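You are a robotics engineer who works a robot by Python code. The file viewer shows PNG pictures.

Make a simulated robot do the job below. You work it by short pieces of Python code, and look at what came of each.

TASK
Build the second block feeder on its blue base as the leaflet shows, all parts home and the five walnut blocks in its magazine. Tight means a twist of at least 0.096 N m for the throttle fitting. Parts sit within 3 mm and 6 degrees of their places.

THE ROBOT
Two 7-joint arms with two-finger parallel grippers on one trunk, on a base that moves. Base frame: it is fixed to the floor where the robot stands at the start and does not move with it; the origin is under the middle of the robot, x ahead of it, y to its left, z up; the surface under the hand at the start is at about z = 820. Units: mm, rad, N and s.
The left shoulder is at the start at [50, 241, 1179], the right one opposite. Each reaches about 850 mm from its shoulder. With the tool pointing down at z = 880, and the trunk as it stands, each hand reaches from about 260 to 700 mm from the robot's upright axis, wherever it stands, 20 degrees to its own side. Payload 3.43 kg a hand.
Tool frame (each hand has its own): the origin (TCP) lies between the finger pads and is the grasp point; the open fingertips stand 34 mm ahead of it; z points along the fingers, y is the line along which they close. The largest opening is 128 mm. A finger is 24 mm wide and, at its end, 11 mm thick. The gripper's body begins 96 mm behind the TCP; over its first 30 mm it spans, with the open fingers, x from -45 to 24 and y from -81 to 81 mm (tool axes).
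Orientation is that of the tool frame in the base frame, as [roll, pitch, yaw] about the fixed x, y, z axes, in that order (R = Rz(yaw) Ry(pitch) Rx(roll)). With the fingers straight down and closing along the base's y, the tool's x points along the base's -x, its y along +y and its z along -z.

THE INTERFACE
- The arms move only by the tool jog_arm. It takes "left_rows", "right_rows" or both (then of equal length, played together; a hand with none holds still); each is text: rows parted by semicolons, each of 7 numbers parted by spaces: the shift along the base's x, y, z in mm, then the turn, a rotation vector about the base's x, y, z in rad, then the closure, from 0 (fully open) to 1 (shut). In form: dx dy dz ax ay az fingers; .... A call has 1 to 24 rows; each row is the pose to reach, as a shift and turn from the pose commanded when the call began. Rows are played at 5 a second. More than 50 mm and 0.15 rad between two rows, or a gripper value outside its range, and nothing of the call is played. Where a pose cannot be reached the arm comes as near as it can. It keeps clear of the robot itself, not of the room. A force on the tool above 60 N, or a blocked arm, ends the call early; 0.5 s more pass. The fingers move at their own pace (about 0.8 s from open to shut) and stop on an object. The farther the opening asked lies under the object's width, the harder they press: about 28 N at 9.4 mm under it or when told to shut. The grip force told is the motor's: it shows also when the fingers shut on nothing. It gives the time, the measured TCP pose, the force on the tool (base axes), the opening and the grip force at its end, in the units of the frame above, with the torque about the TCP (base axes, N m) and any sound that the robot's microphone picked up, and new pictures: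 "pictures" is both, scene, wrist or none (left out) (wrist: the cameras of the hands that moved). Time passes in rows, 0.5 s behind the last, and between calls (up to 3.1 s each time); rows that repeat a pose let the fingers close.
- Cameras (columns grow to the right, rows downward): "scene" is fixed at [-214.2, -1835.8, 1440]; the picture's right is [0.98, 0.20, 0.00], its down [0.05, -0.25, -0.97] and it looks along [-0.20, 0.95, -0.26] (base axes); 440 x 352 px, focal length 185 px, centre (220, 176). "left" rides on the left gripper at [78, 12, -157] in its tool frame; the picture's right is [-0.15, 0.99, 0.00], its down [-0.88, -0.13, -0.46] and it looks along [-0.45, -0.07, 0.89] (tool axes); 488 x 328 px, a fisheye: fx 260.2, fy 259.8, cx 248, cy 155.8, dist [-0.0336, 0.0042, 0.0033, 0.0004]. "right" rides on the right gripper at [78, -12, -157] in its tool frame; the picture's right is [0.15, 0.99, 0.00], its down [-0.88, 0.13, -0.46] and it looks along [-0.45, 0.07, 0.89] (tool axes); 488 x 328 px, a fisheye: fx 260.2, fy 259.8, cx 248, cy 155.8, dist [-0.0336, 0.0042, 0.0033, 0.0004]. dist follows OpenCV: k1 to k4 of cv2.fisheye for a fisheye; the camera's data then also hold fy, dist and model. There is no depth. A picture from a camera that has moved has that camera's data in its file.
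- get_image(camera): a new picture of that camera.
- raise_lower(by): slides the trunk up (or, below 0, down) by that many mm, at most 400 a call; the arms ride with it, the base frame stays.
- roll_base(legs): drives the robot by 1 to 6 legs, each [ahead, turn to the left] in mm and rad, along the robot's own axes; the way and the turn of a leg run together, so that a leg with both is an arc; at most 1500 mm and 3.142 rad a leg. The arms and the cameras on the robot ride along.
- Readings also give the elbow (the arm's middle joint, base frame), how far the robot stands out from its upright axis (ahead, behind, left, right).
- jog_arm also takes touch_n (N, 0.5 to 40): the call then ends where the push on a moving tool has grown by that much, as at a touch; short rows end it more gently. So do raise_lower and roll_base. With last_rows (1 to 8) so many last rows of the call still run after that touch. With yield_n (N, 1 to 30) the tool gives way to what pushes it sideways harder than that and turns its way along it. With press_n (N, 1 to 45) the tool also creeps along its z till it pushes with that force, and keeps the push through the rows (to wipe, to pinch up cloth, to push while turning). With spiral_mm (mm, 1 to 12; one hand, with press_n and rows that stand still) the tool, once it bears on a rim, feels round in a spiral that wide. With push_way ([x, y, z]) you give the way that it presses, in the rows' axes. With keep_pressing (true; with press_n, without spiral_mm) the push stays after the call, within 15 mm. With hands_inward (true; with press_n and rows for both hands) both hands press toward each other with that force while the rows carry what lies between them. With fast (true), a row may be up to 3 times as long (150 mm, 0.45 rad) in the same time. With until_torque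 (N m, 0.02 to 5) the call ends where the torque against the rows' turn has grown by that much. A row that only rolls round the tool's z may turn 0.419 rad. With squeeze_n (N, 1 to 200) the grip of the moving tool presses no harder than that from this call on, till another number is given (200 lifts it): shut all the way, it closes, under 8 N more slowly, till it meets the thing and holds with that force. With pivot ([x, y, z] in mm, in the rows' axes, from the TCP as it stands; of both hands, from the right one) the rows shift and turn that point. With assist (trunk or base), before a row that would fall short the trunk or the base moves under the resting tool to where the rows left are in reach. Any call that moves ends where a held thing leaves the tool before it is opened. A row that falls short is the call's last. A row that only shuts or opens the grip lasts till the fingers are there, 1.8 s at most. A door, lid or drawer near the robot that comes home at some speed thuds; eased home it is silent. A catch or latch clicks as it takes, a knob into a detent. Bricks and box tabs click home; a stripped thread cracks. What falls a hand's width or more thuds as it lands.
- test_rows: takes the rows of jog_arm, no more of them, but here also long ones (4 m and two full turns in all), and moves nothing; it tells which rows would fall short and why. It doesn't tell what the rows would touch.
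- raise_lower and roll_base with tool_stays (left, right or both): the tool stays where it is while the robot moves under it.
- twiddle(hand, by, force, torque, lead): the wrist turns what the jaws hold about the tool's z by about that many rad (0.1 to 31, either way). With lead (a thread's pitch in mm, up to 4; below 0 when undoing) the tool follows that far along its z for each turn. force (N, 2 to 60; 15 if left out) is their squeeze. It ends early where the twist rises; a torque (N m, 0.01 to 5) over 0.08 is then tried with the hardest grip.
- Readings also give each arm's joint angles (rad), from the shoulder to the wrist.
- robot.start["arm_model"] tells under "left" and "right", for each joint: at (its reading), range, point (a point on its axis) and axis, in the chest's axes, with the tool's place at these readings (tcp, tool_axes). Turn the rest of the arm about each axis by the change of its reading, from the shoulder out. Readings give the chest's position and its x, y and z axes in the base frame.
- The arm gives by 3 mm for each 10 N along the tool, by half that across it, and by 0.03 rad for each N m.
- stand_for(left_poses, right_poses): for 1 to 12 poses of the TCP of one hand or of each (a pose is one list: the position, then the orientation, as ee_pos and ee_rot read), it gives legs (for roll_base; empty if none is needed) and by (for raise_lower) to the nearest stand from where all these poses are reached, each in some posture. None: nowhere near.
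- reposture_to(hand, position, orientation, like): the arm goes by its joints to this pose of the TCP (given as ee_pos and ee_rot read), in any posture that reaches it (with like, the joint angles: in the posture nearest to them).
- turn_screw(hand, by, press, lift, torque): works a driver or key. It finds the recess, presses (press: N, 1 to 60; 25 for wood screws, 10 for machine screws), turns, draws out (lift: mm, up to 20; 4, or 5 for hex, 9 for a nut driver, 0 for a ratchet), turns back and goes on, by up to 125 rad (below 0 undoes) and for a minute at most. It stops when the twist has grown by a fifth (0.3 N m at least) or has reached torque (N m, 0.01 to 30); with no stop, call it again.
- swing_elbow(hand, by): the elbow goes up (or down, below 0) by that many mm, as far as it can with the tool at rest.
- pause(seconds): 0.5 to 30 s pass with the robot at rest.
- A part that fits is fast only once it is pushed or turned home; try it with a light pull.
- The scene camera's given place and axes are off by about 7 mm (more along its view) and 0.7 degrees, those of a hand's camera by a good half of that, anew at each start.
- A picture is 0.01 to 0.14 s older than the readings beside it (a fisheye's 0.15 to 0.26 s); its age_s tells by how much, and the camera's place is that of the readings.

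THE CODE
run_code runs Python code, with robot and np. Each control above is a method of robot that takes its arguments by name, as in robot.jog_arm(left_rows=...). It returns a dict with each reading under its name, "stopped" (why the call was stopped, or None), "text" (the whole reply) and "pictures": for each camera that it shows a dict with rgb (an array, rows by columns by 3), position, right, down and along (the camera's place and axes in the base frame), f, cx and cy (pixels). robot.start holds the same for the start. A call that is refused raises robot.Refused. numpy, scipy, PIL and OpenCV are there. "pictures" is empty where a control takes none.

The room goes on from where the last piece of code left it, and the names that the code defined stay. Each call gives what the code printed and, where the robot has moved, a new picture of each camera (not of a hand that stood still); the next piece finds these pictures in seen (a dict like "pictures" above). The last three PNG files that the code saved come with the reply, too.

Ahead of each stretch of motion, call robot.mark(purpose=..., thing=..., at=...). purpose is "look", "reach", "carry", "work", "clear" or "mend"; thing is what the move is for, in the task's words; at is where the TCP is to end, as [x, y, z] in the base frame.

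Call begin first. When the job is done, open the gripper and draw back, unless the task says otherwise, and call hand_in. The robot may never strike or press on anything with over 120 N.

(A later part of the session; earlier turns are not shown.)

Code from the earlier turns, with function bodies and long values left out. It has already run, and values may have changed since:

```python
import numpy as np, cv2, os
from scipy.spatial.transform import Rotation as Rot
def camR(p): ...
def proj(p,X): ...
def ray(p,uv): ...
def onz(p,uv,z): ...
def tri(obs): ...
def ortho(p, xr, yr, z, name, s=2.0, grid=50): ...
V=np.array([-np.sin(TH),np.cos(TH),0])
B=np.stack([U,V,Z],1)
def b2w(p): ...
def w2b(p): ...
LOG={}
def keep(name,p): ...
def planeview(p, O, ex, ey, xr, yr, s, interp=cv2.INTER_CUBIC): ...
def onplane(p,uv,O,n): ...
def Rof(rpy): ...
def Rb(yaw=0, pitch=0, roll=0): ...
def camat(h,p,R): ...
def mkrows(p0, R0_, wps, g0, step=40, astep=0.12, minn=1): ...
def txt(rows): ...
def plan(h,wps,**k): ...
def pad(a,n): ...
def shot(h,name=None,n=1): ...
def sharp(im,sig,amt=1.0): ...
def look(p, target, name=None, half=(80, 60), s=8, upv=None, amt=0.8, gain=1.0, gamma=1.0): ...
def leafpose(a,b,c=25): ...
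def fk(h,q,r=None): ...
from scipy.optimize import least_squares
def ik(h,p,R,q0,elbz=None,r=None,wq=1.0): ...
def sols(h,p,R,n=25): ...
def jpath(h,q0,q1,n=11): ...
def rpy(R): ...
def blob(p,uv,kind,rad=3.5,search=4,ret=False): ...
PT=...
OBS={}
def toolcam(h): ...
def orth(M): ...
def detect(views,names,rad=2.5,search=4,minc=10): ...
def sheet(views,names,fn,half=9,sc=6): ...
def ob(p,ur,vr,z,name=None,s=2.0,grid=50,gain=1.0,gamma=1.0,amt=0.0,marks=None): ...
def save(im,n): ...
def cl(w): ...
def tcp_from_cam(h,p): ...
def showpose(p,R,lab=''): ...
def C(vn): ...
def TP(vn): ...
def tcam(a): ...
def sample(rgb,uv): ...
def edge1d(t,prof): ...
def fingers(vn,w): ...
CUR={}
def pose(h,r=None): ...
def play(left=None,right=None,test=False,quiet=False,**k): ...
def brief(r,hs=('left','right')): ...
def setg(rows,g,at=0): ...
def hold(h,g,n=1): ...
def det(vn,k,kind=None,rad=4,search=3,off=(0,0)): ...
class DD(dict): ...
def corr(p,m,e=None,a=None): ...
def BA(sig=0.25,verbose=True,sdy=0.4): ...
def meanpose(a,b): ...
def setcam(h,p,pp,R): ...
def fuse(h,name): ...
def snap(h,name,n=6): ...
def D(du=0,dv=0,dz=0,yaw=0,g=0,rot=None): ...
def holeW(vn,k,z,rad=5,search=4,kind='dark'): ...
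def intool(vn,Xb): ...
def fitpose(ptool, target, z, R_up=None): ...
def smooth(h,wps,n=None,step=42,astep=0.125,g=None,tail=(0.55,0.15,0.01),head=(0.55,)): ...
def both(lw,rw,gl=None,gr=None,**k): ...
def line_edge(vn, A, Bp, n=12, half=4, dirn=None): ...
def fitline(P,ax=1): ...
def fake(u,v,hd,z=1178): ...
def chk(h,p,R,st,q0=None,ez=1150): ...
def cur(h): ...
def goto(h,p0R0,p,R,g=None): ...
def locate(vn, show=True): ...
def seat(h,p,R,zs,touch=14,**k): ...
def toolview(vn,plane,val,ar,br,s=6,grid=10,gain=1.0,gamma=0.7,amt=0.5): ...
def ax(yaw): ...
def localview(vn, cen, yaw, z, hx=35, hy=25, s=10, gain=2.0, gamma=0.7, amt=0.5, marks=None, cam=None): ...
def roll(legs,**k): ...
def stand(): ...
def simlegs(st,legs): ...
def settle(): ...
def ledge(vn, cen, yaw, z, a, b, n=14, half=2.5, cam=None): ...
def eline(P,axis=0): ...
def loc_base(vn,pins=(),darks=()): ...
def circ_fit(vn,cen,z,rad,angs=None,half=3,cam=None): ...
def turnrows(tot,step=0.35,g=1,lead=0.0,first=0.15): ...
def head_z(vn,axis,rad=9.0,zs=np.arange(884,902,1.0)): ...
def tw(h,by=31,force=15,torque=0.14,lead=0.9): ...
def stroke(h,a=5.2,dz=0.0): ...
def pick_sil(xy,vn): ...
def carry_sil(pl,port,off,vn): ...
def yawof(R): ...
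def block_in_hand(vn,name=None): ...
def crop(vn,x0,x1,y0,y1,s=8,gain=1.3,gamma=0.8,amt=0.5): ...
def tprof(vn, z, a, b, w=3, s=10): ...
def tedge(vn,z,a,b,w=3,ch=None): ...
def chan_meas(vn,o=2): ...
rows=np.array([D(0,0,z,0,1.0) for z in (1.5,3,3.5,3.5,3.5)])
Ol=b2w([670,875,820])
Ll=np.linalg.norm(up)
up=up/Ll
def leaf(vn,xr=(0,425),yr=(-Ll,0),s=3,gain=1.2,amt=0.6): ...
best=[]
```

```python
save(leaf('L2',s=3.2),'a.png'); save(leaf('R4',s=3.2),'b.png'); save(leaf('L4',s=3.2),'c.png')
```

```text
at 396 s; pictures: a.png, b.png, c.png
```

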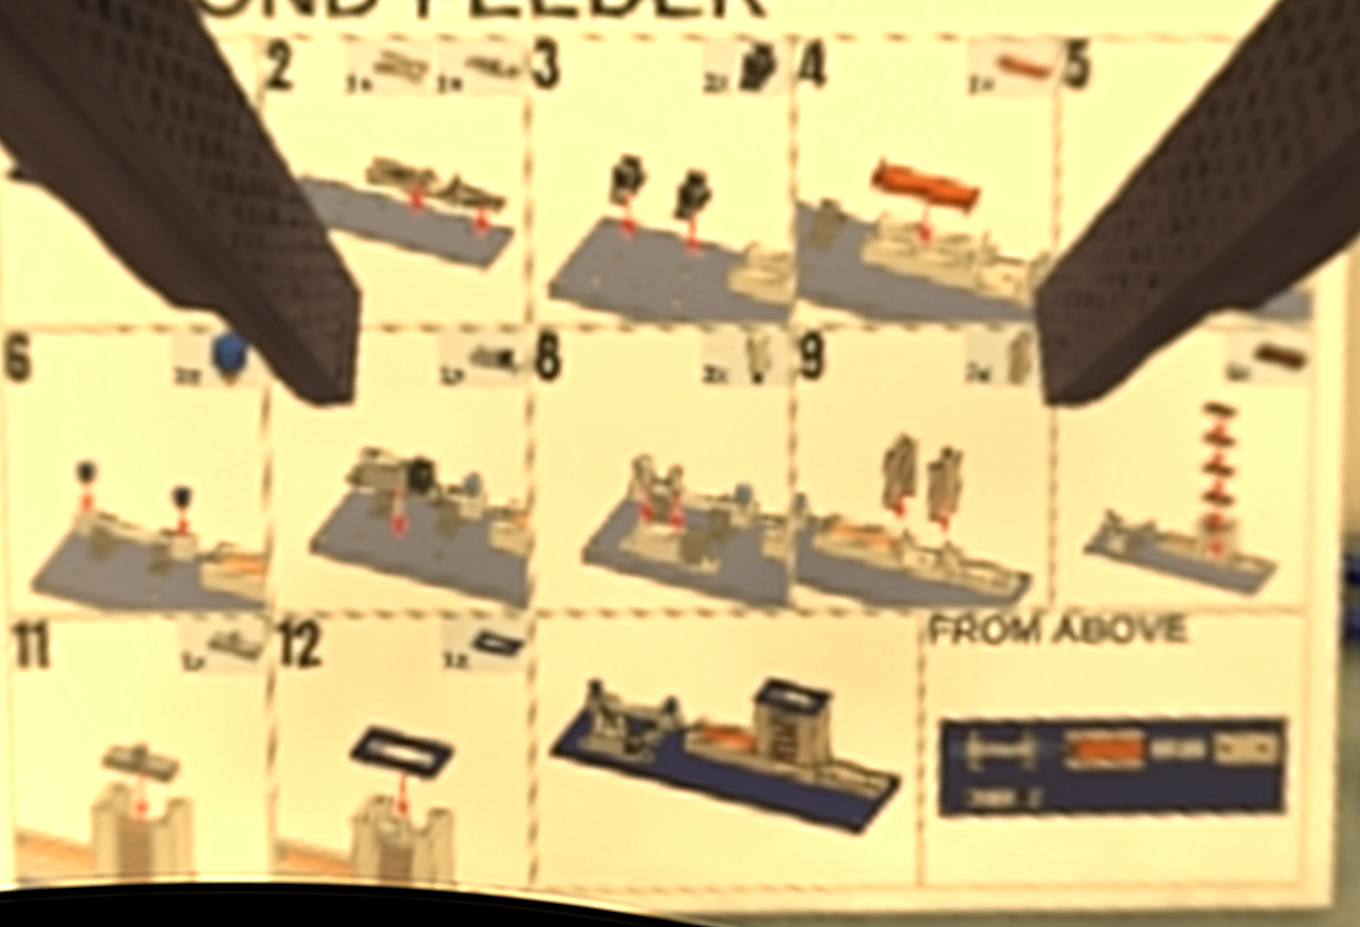

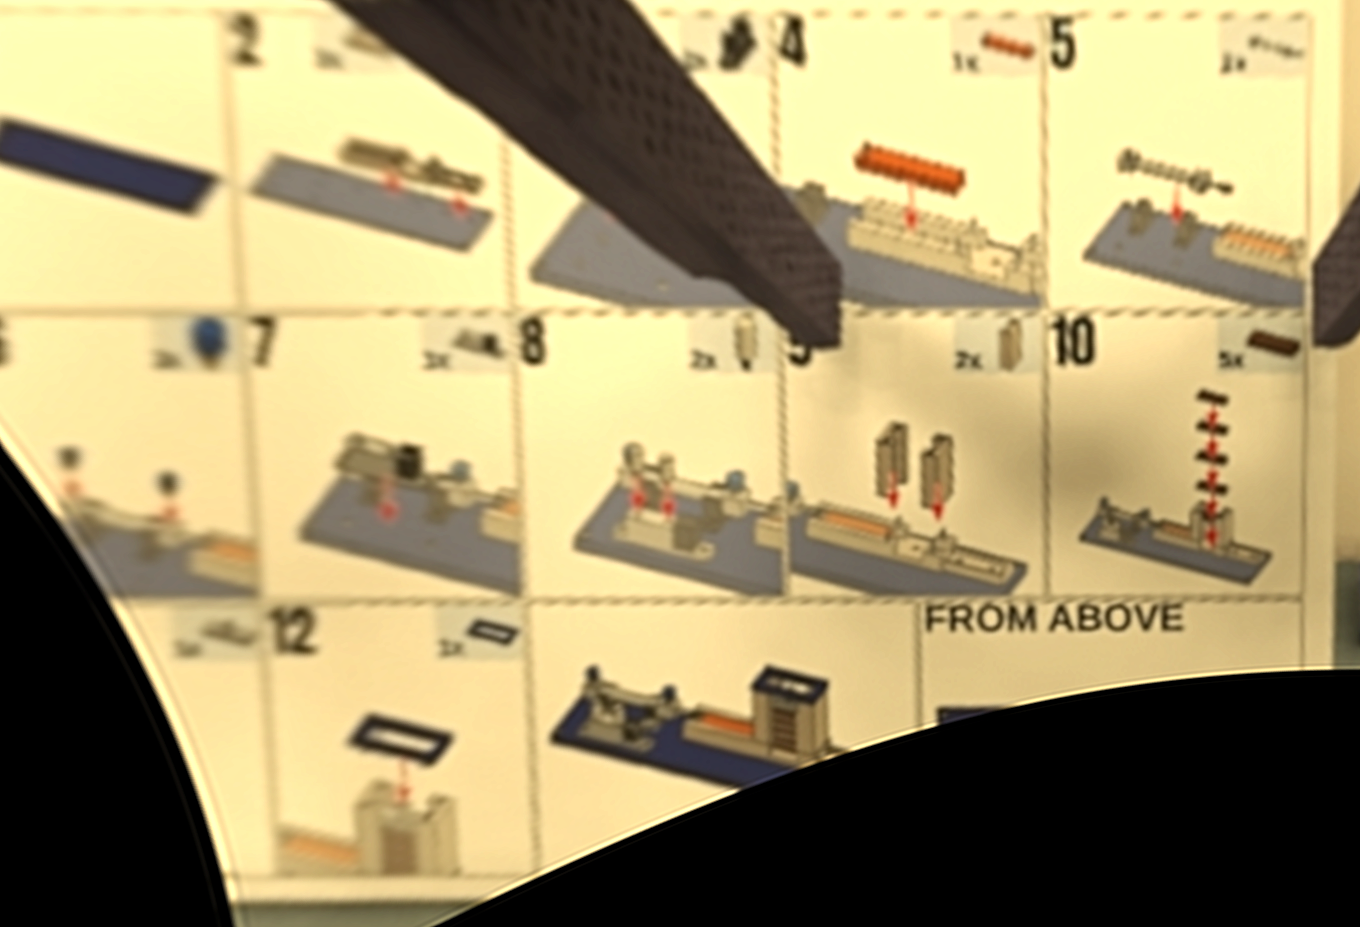

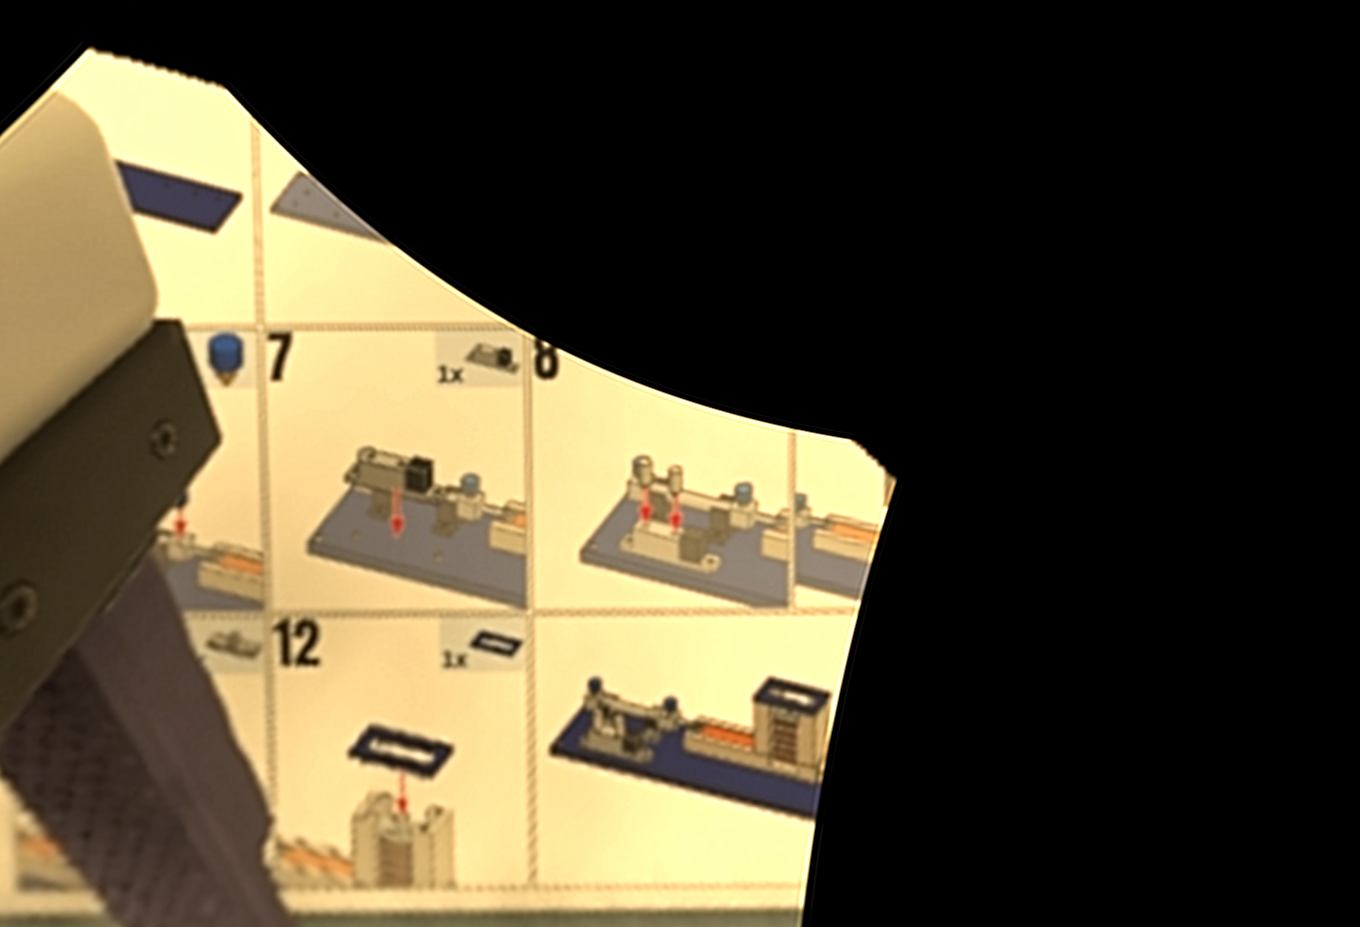

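```python
robot.mark(purpose='work',thing='press the first magazine channel home',at=b2w([488.2,548,963]).round().tolist())
rows=np.array([D(0,0,-z,0,1.0) for z in (3,6,9,11,13,14.5,16,17.5,19)])
r=play(None,rows,touch_n=35)
r2=settle(); print([l for l in r2['text'].split('\n') if not l.startswith(('left','right','chest','trunk'))])
snap('right','R63',6); chan_meas('R63')
for vn in ('R63',):
    det(vn,'T2','dark',rad=4.5,search=3); det(vn,'S3','bright',rad=4.5,search=4)
    print(vn,OBS[(vn,'T2')].round(2),OBS[(vn,'S3')].round(2), [tedge(vn,99.7,a,b,3)[0].round(2) for a,b in (((50,19),(60,19)),((50,-19),(60,-19)),((60,21),(60,30)),((60,-30),(60,-21)))])
save(np.hstack([crop(v,205,290,25,150,8,1.1,0.9) for v in ('R60','R63')]),'b.png')
```

```text
t=397.8 stopped=None
 right b=[487.4 548.2 963.5] rpy=[  0.3   1.1 -89.9] F=[ 1.1 -4.3 28.8] T=[-0.212  0.259  0.02 ] w=50.0 g=27.9 q=[ 1.49  0.1  -1.48  1.76 -1.63  1.69  0.4 ]
['clock: 398.3', 'robot x, y, heading: [87.0, 423.2, 0.524]', 'stands out: [423.0, 280.0, 613.0, 304.0]']
R63 pic-read [ 1.6 -1.3 -0.8] [ 2.4 -2.  -1.1]  [488.22 547.62 963.  ] [  0.32   1.02 -89.82]
R63  back [-10.4 -20. ]  web top [-2.5  0. ]  front [ 12.7 -19. ]  outer [ -4.  -24.7] [-4.  23.9]  web foot (array([-1.4, -3. ]), np.float32(-8.781013))
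R63 [247.79  74.06] [257.22 181.21] [array([56.9, 19. ]), array([ 57.1, -19. ]), array([60. , 24.1]), array([ 60. , -26.3])]
at 398 s; pictures: scene, right, b.png
```

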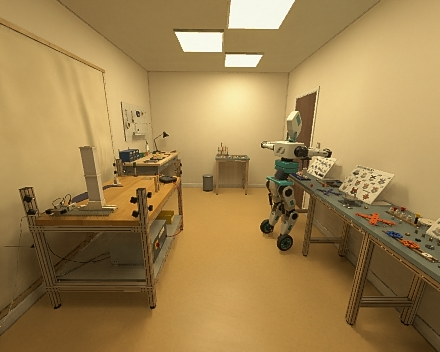

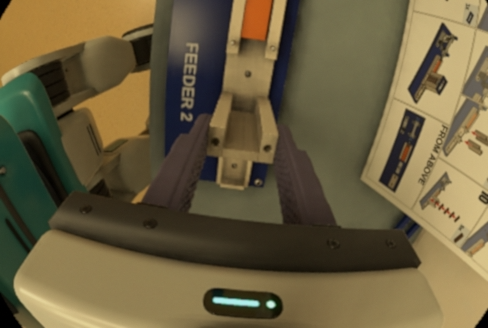

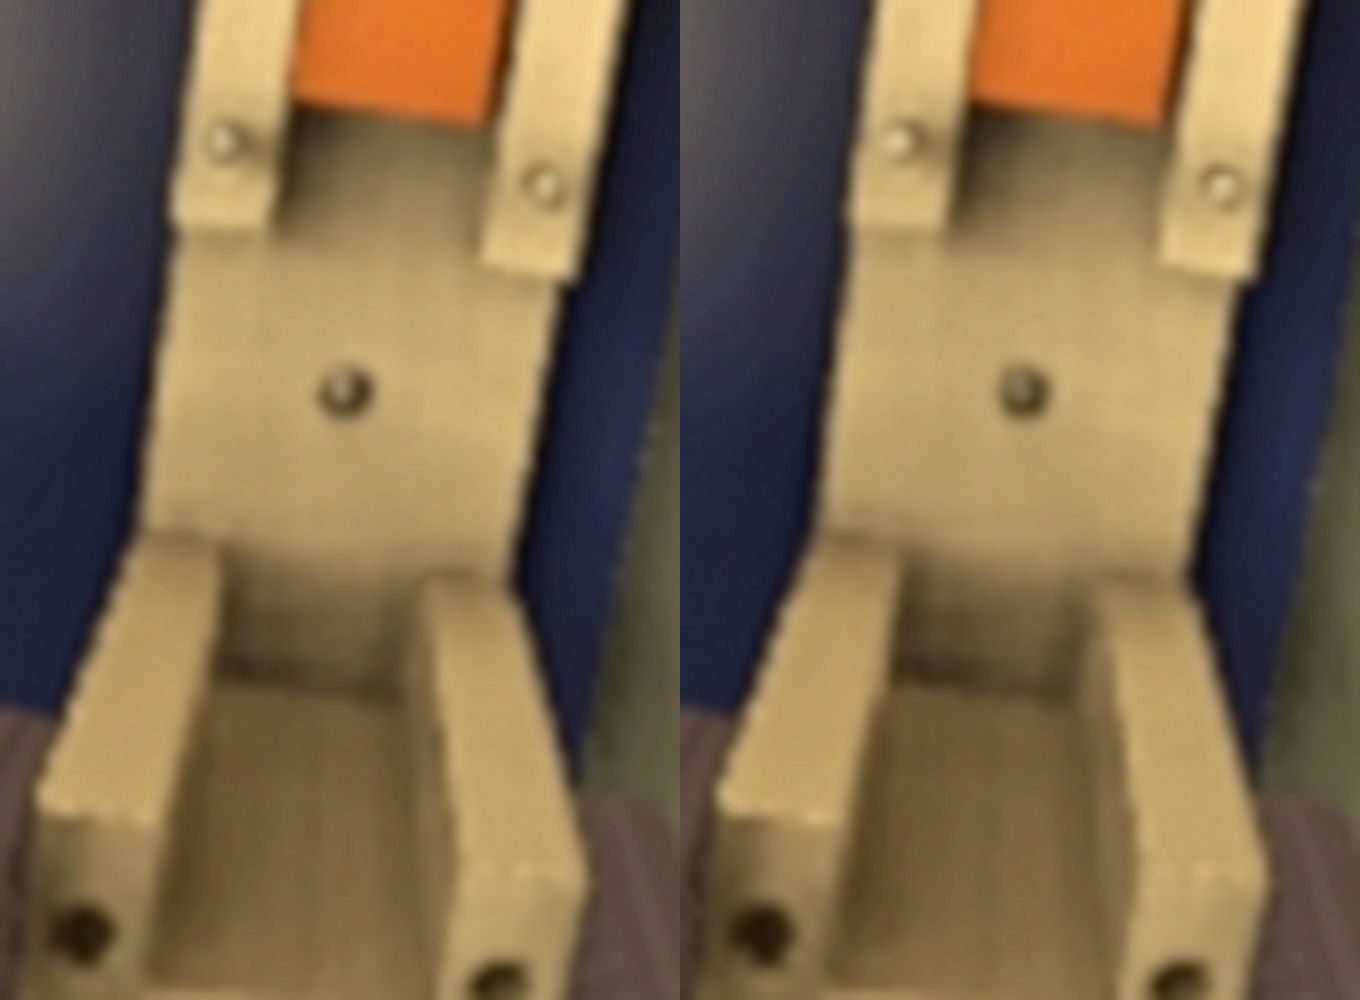

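```python
rows=np.array([D(0,0,-z,0,1.0) for z in (1.5,3,4.5,6,6.5,6.5)])
r=play(None,rows,touch_n=16)
snap('right','R64',6); chan_meas('R64')
for vn in ('R64',):
    det(vn,'T2','dark',rad=4.5,search=3); det(vn,'S3','bright',rad=4.5,search=4)
    print(vn,OBS[(vn,'T2')].round(2),OBS[(vn,'S3')].round(2), [tedge(vn,99.7,a,b,3)[0].round(2) for a,b in (((50,19),(60,19)),((50,-19),(60,-19)),((60,21),(60,30)),((60,-30),(60,-21)))])
```

```text
t=399.7 stopped=None
 right b=[489.3 550.3 955.4] rpy=[  0.3   0.8 -89.8] F=[ 1.4 -1.7 25.7] T=[-0.051  0.246  0.02 ] w=49.7 g=27.9 q=[ 1.48  0.1  -1.49  1.76 -1.65  1.67  0.4 ]
R64 pic-read [ 1.3 -1.4 -0.9] [2.7 0.  0.7]  [489.92 549.63 954.93] [  0.32   0.72 -89.77]
R64  back [ -7.6 -20. ]  web top [-2.6  0. ]  front [ 10.9 -19. ]  outer [ -4. -23.] [-4.  25.1]  web foot (array([-4.7, -3. ]), np.float32(-7.4239693))
R64 [247.46  76.22] [257.2  185.27] [array([55.2, 19. ]), array([ 55.1, -19. ]), array([60. , 25.1]), array([ 60. , -26.8])]
at 400 s; pictures: scene, right
```

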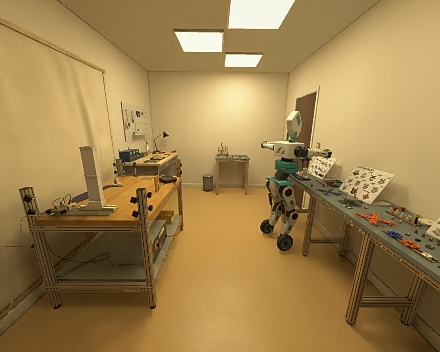

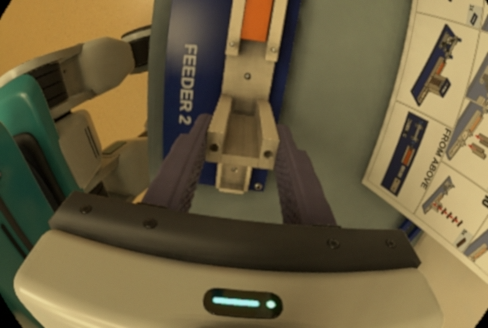

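```python
p,R=pose('right'); pc=b2w([488.5,548.0,942.8]); Rc=Rb(-89.85,1.1,0.3)
go=cl(76)
CUR['right']=(pc+[0,0,12],Rc)
Rg=Rb(2.9,22); pg=np.array([847,257.7,910.]); pre=pg-55*w2b(Rg[:,2])
rows=smooth('right',[((488.5,548,1000),Rb(-89.85,1),None),((530,510,1012),Rb(-80,3),None),((790,275,1000),Rb(0,20),None),(pre,Rg,None)],g=go)
rows[:,2]+=12
rows=np.vstack([D(0,0,7,0,1.0),D(0,0,12,0,1.0),D(0,0,12,0,go),rows])
print(pre.round(1)); t=play(None,rows,test=True)
```

```text
[826.4 256.7 961. ]
21 rows: every row is in reach
at 400 s; pictures: scene
```

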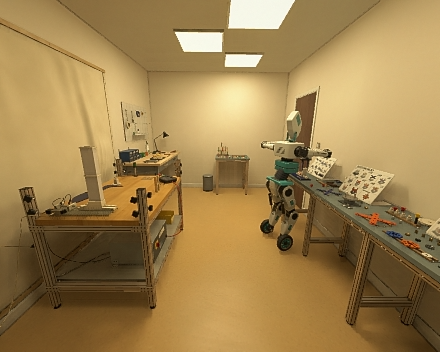

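```python
robot.mark(purpose='clear',thing='first magazine channel',at=b2w([488.5,548,1000]).round().tolist())
rows=np.vstack([D(0,0,7,0,1.0),D(0,0,12,0,1.0),D(0,0,12,0,go),D(0,0,30,0,go),D(0,0,57,0,go)])
r=play(None,rows)
snap('right','R65',3)
robot.mark(purpose='reach',thing='second magazine channel',at=b2w(pg).round().tolist())
rows=smooth('right',[((530,510,1012),Rb(-80,3),None),((790,275,1000),Rb(0,20),None),(pre,Rg,None)],g=go)
r=play(None,rows); settle(); snap('right','R66',6)
save(cv2.resize(LOG['R65']['rgb'],None,fx=2.5,fy=2.5,interpolation=cv2.INTER_CUBIC),'a.png')
save(cv2.resize(LOG['R66']['rgb'],None,fx=2.5,fy=2.5,interpolation=cv2.INTER_CUBIC),'b.png')
save(ob('R66',(820,890),(215,300),907.5,None,10,10,1.3,0.8,0.5),'c.png')
```

```text
t=401.7 stopped=None
 right b=[ 489.8  547.9 1000.2] rpy=[  0.2   1.4 -89.7] F=[ 0.2  0.7 -0.3] T=[0.004 0.02  0.   ] w=75.3 g=0.0 q=[ 1.55  0.09 -1.42  1.75 -1.56  1.74  0.4 ]
R65 pic-read [-0.6 -0.4  0.7] [ 2.1 -1.4 -3.4]  [ 489.51  547.67 1000.55] [  0.25   1.31 -89.77]
t=405.3 stopped=None
 right b=[825.3 257.4 960.4] rpy=[ 0.  21.8  2.8] F=[-0.2  0.4 -0.5] T=[ 0.01  -0.002 -0.02 ] w=75.3 g=0.0 q=[ 1.51  0.95 -1.53  1.6  -1.92  1.33 -2.19]
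R66 pic-read [ 0.9 -0.3 -0.9] [-0.1  3.1  1.1]  [825.76 257.34 959.96] [ 0.04 21.85  2.84]
at 406 s; pictures: scene, right, a.png, b.png, c.png
```

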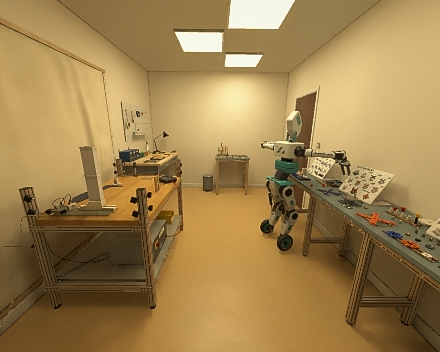

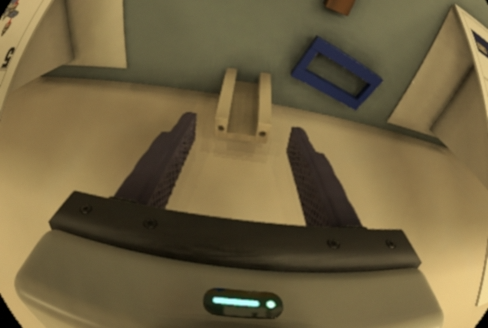

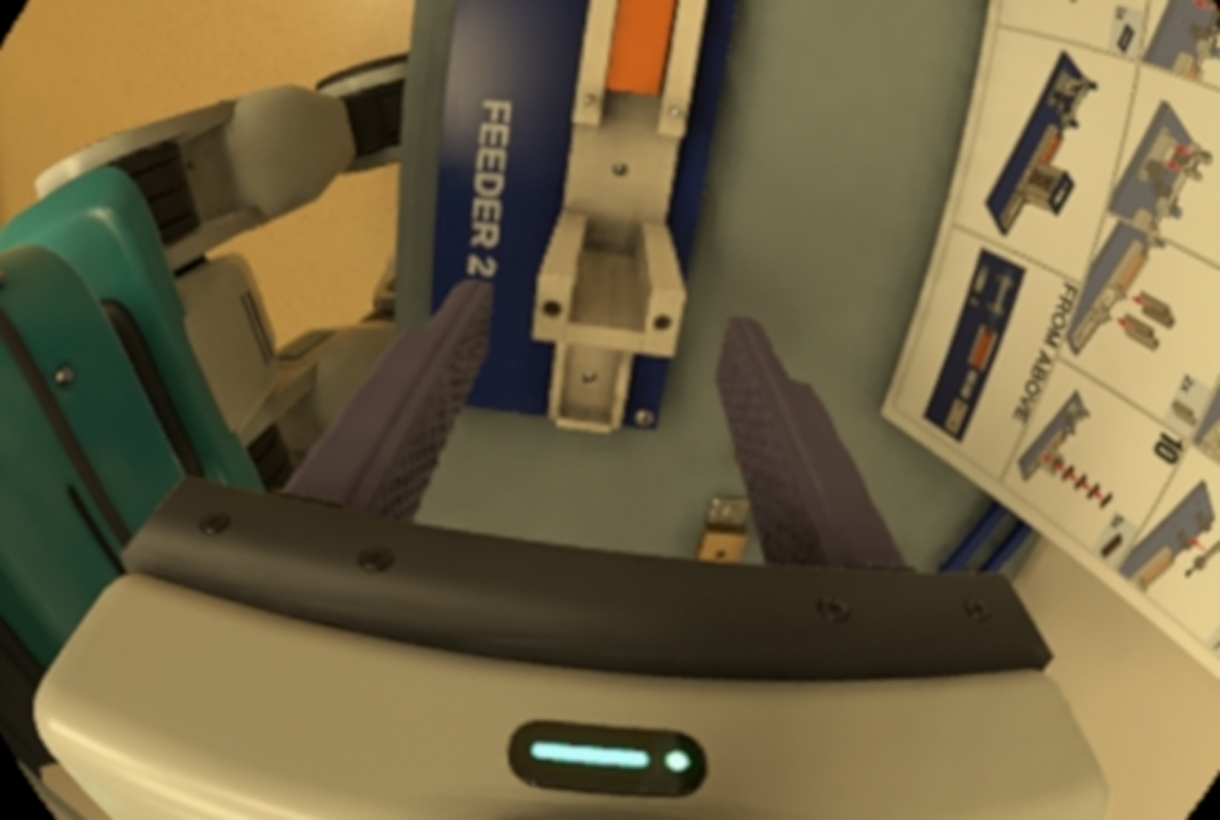

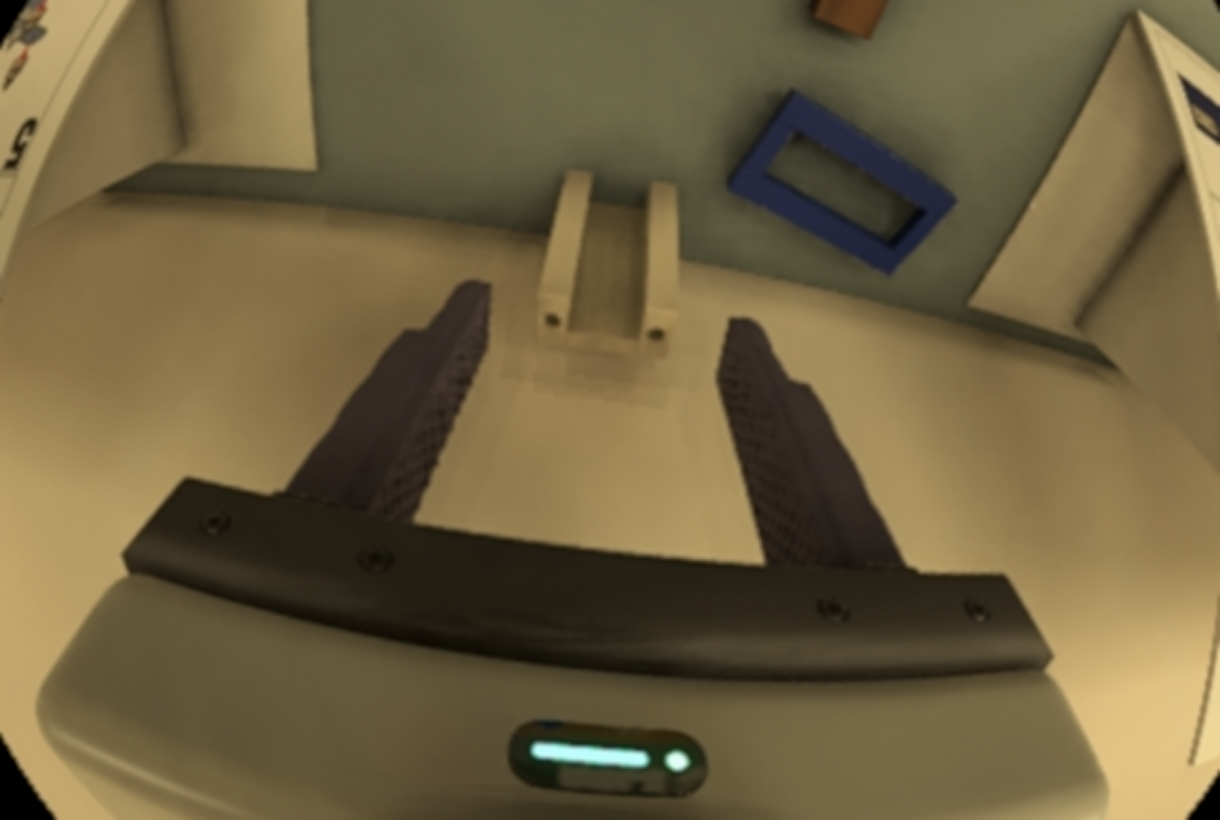

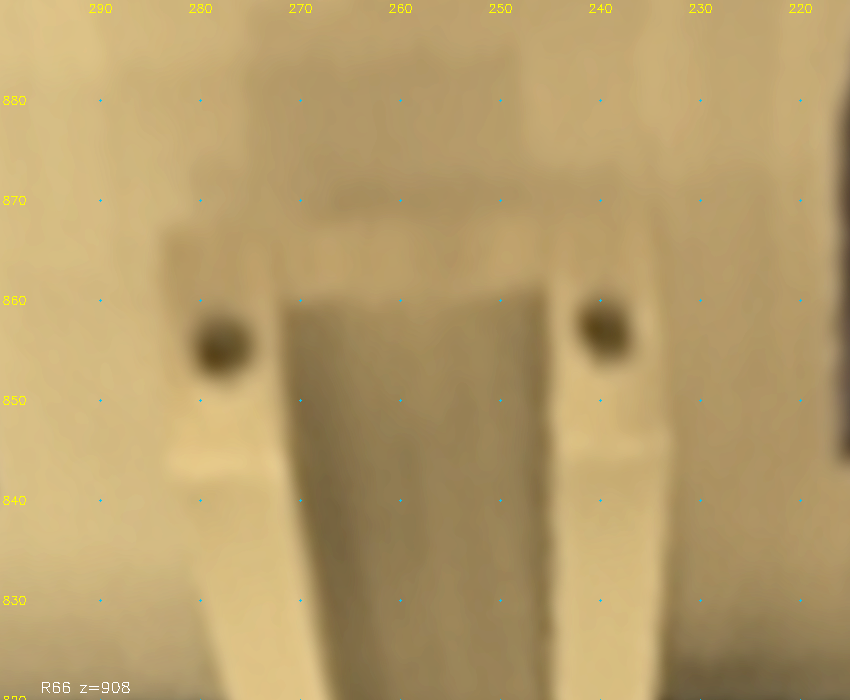

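```python
e=line_edge('R66',(878,300,820),(878,330,820),4,5); e2=line_edge('R66',(878,170,820),(878,215,820),4,5); print(e[:,0].round(1),e2[:,0].round(1))
for k,p_ in (('f1',(855.2,277.8,907.5)),('f2',(856.9,239.6,907.5))): PT[k]=np.array(p_); det('R66',k,'dark',rad=4.5,search=2)
assert min(e[:,0].mean(),e2[:,0].mean())>875.5
Rg=Rb(2.6,22); pg=np.array([847.3,258.3,910.])
rows=smooth('right',[(pg,Rg,None)],step=25,g=go)
rows=np.vstack([rows,np.r_[rows[-1,:6],1.0]])
r=play(None,rows); settle(); snap('right','R67',6)
save(crop('R67',185,305,50,180,8),'a.png')
```

```text
[879.7 876.3 876.6 876.3] [878.  877.9 876.7 877.1]
t=408.2 stopped=None
 right b=[847.3 257.5 911.4] rpy=[ 0.1 22.2  2.6] F=[ 0.2 -1.2  0. ] T=[ 0.01  -0.002 -0.02 ] w=49.4 g=27.7 q=[ 1.45  0.89 -1.6   1.47 -1.94  1.2  -2.2 ]
R67 pic-read [ 1.  -0.3 -0.9] [-3.4  3.4 -4. ]  [847.79 257.36 910.95] [ 0.05 22.13  2.51]
at 409 s; pictures: scene, right, a.png
```

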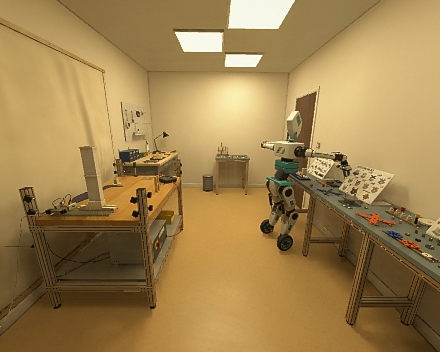

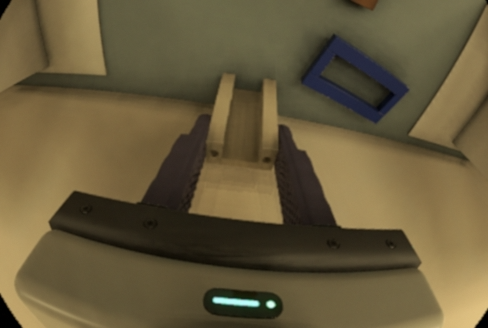

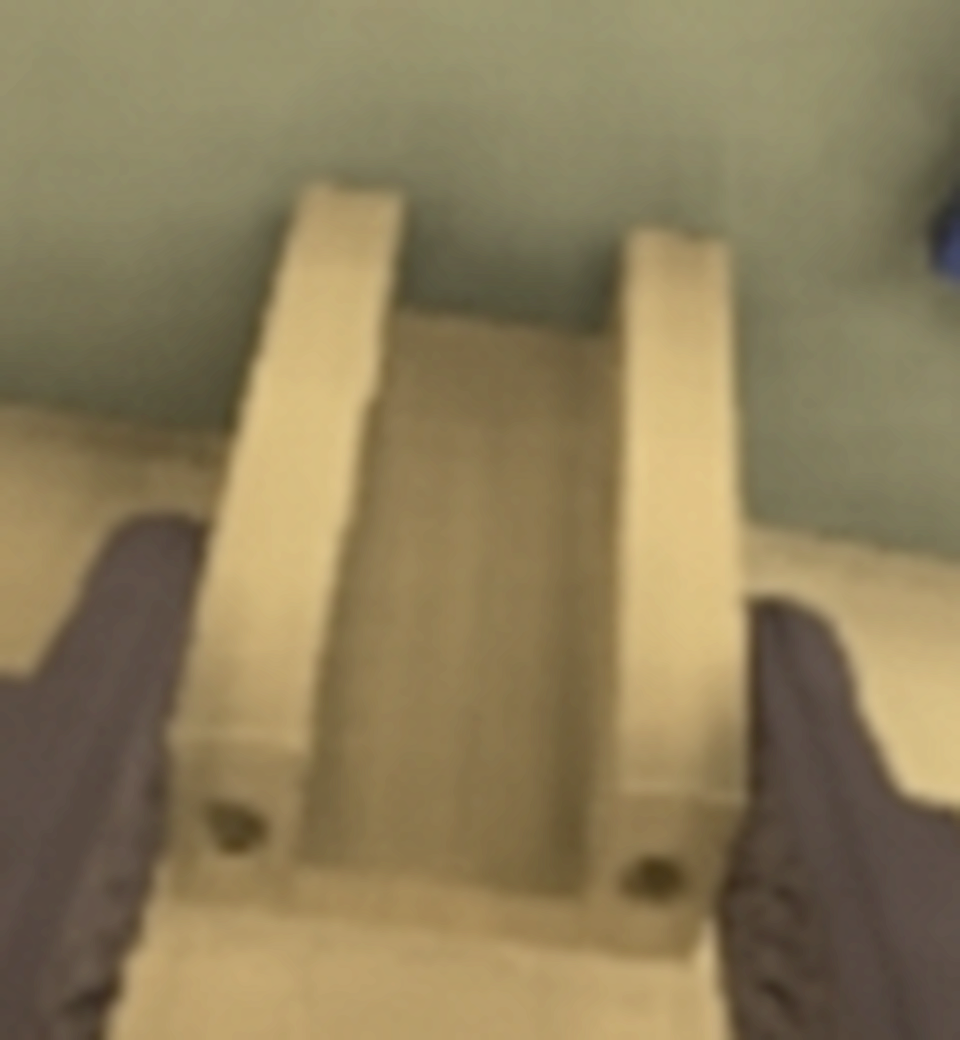

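```python
for k in ('f1','f2'): det('R67',k,'dark',rad=5,search=3)
def onplane(vn,uv,z):
    c=C(vn); s=least_squares(lambda q:(proj(c,b2w([q[0],q[1],z]))[0]-uv),w2b(TP(vn)[0])[:2]); return np.r_[s.x,z]
for vn in ('R66','R67'):
    a,b=[onplane(vn,OBS[(vn,k)],907.5) for k in ('f1','f2')]; print(vn,a.round(2),b.round(2),np.linalg.norm(a-b).round(2))
p,R=TP('R67'); O=b2w((a+b)/2); Rch=B@Rot.from_euler('z',2.5,degrees=True).as_matrix()
IH2=(R.T@(O-p),R.T@Rch); print('top centre in tool',IH2[0].round(2))
def tool_for(IH,Ob,yaw):
    Rw=B@Rot.from_euler('z',yaw,degrees=True).as_matrix(); Rt=Rw@IH[1].T; return w2b(b2w(Ob)-Rt@IH[0]),Rt
pt,Rt=tool_for(IH2,(488.0,614.3,951.5),90.45); print(pt.round(1)); 
rows=smooth('right',[((844,258,948),Rg,None),((800,300,992),Rb(12,22),None),((620,540,995),Rb(70,22),None),((555,604,990),Rb(88,22),None),(pt+[0,0,25],Rt,None)])
t=play(None,rows,test=True)
save(np.hstack([ob('R67',(830,880),(225,290),z,None,10,10,1.3,0.8,0.5) for z in (907.5,820)]),'a.png')
```

```text
R66 [855.33 277.82 907.5 ] [857.04 239.48 907.5 ] 38.38
R67 [855.9  277.42 907.5 ] [858.12 238.53 907.5 ] 38.95
top centre in tool [-7.26  0.21  6.68]
[488.3 605.1 954.9]
18 rows: every row is in reach
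at 409 s; pictures: scene, a.png
```

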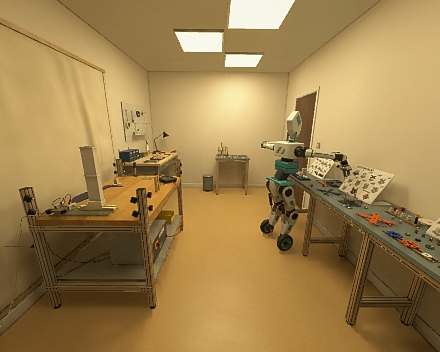

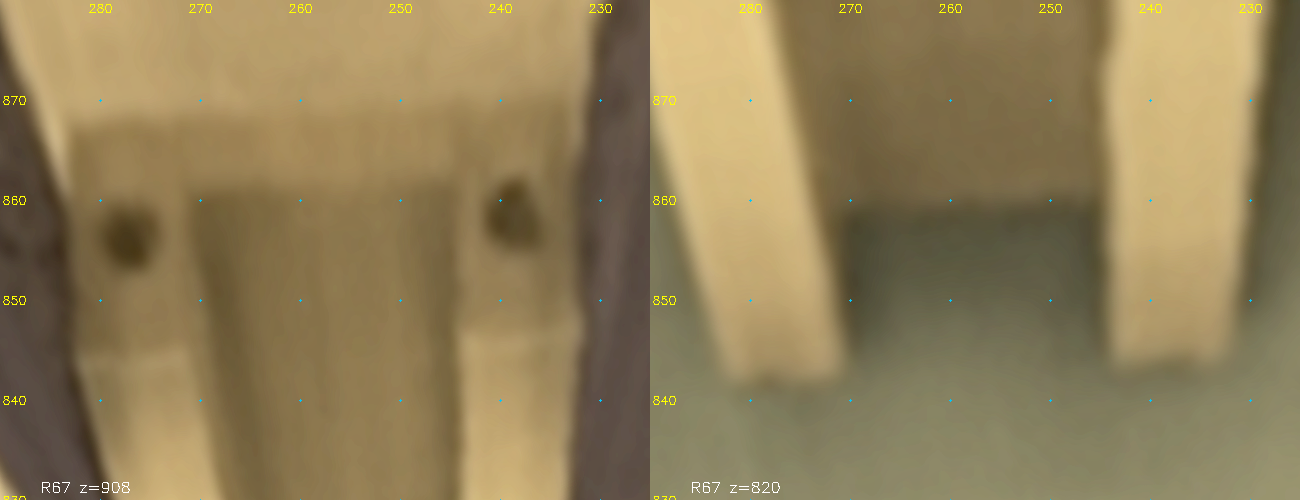

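```python
robot.mark(purpose='carry',thing='second magazine channel',at=b2w(pt).round().tolist())
r=play(None,rows); settle(); snap('right','R68',8)
save(cv2.resize(LOG['R68']['rgb'],None,fx=2.5,fy=2.5,interpolation=cv2.INTER_CUBIC),'a.png')
save(np.hstack([crop(v,195,290,30,175,7) for v in ('R67','R68')]),'b.png')
```

```text
t=412.6 stopped=None
 right b=[487.7 606.4 979.1] rpy=[-0.  22.  90.6] F=[ 0.6  0.2 -1.3] T=[-0.031 -0.004  0.02 ] w=49.4 g=27.5 q=[ 1.54  0.21 -1.53  1.9  -1.75  1.26 -2.7 ]
R68 pic-read [-1.1 -1.4 -0.2] [-2.   0.4  1.5]  [487.25 605.74 979.  ] [-0.01 21.94 90.63]
at 413 s; pictures: scene, right, a.png, b.png
```

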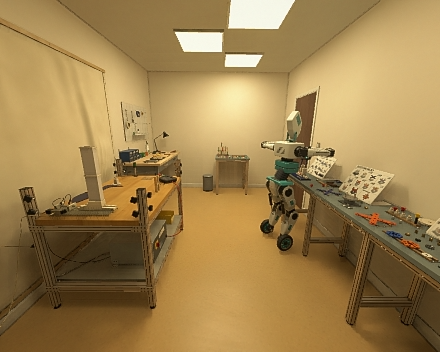

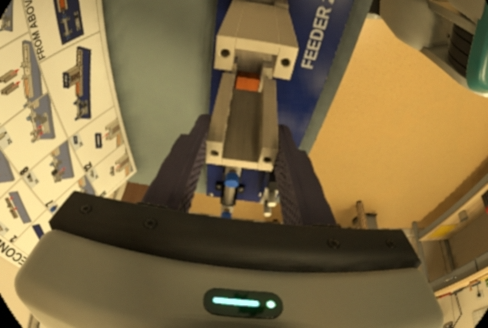

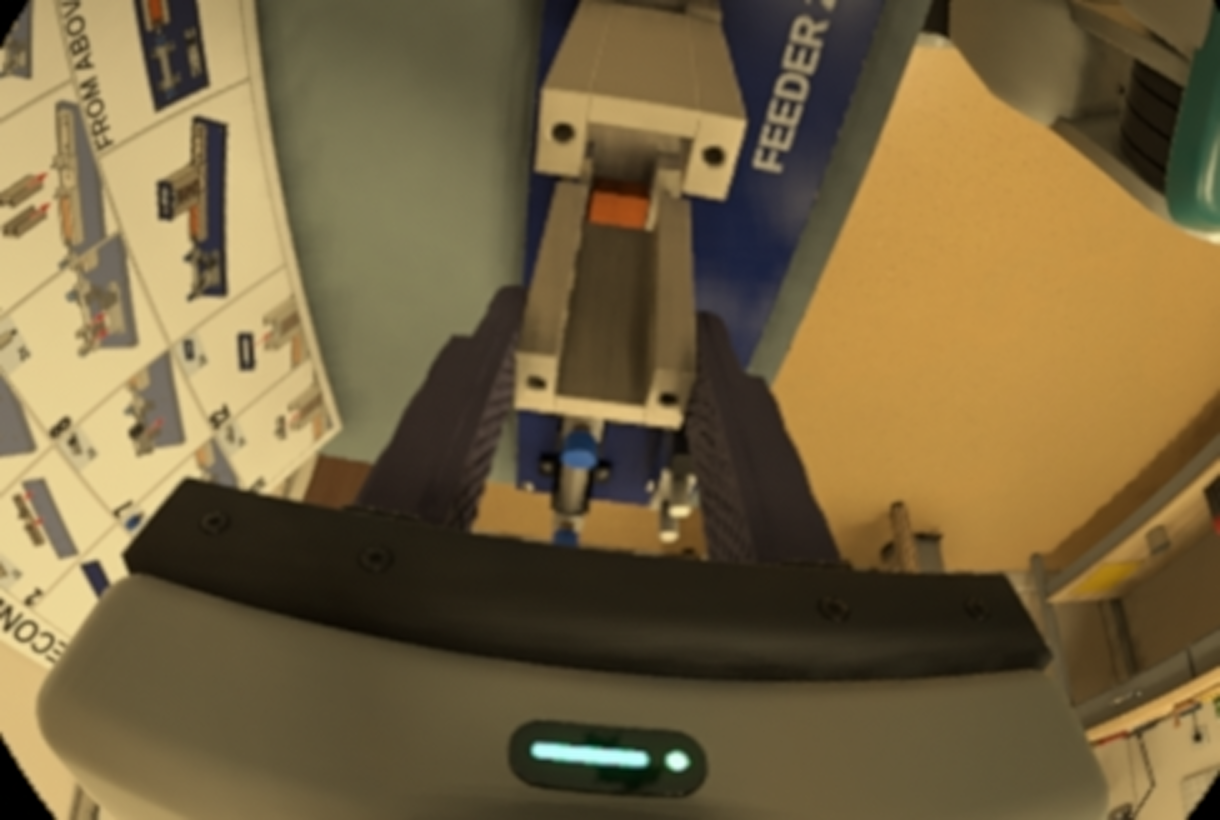

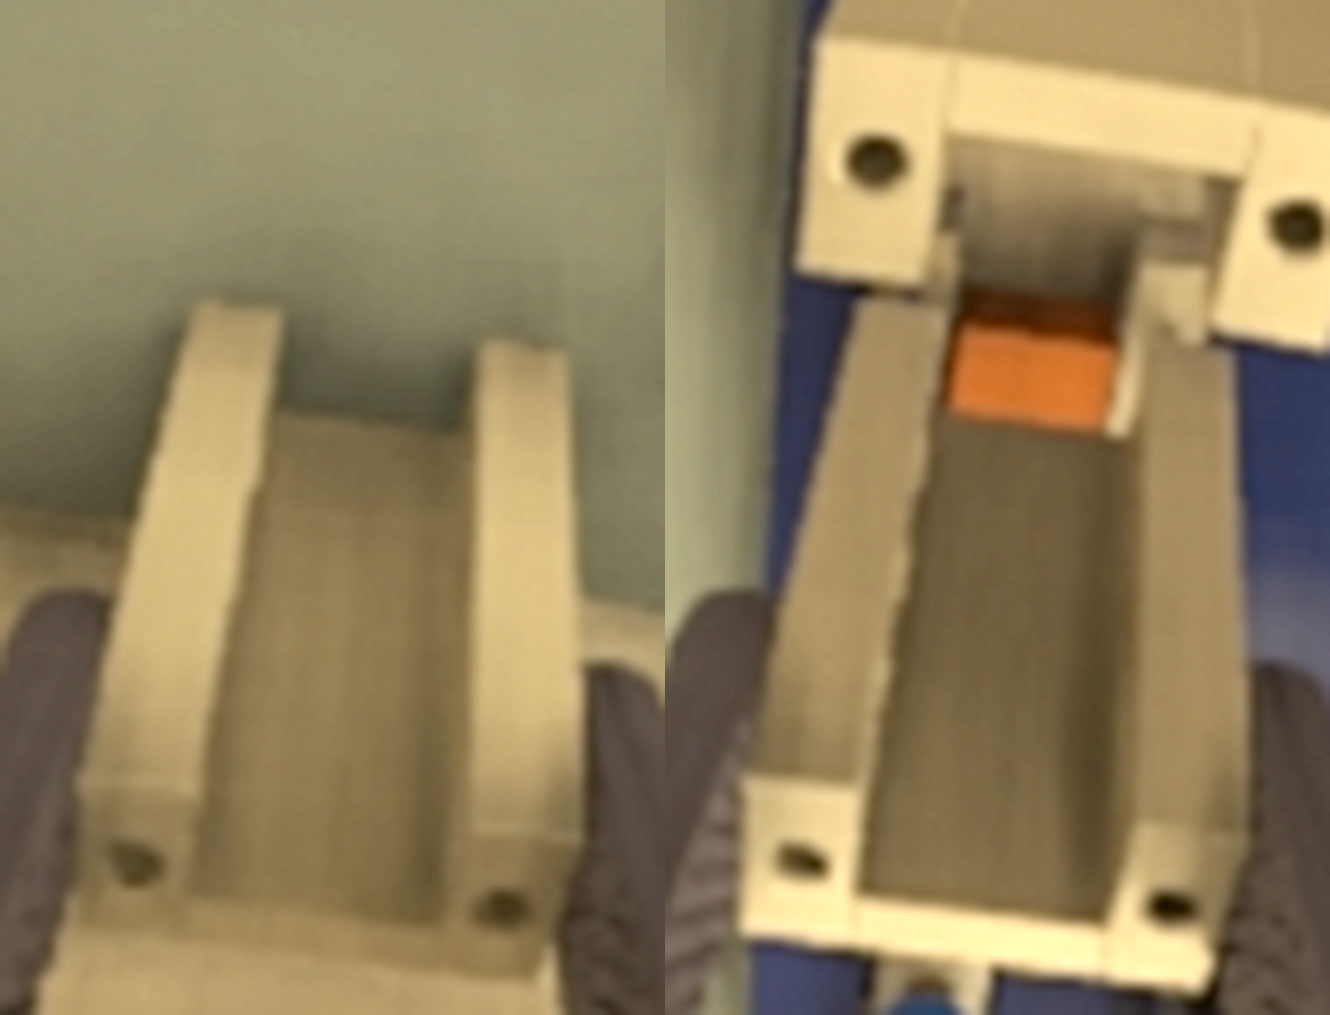

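```python
PT['c1']=np.array([507.2,547.7,951.5]); PT['c2']=np.array([468.8,547.4,951.5])
for k in ('c1','c2'): det('R68',k,'dark',rad=6,search=4); det('R65',k,'dark',rad=5,search=4)
for vn in ('R65','R68'):
    a,b=[onplane(vn,OBS[(vn,k)],951.5) for k in ('c1','c2')]; print(vn,a.round(2),b.round(2),np.linalg.norm(a-b).round(2))
p,R=TP('R68'); Ot=w2b(p+R@IH2[0]); Rc=R@IH2[1]; print('held top',Ot.round(2),'foot',w2b(p+R@IH2[0]-87.5*Rc[:,2]).round(2))
save(ob('R68',(455,520),(525,570),951.5,None,12,10,1.0,1.0,0.4),'a.png')
save(np.hstack([ob('R68',(455,520),(585,635),z,None,12,10,1.2,0.9,0.5) for z in (863.5,Ot[2]-87.5)]),'b.png')
save(ob('R68',(455,520),(595,635),Ot[2],None,12,10,1.0,1.0,0.4),'c.png')
```

```text
R65 [508.58 547.03 951.5 ] [470.18 546.62 951.5 ] 38.4
R68 [507.41 547.18 951.5 ] [469.22 547.   951.5 ] 38.19
held top [486.94 614.97 975.52] foot [487.02 614.69 888.02]
at 413 s; pictures: a.png, b.png, c.png
```

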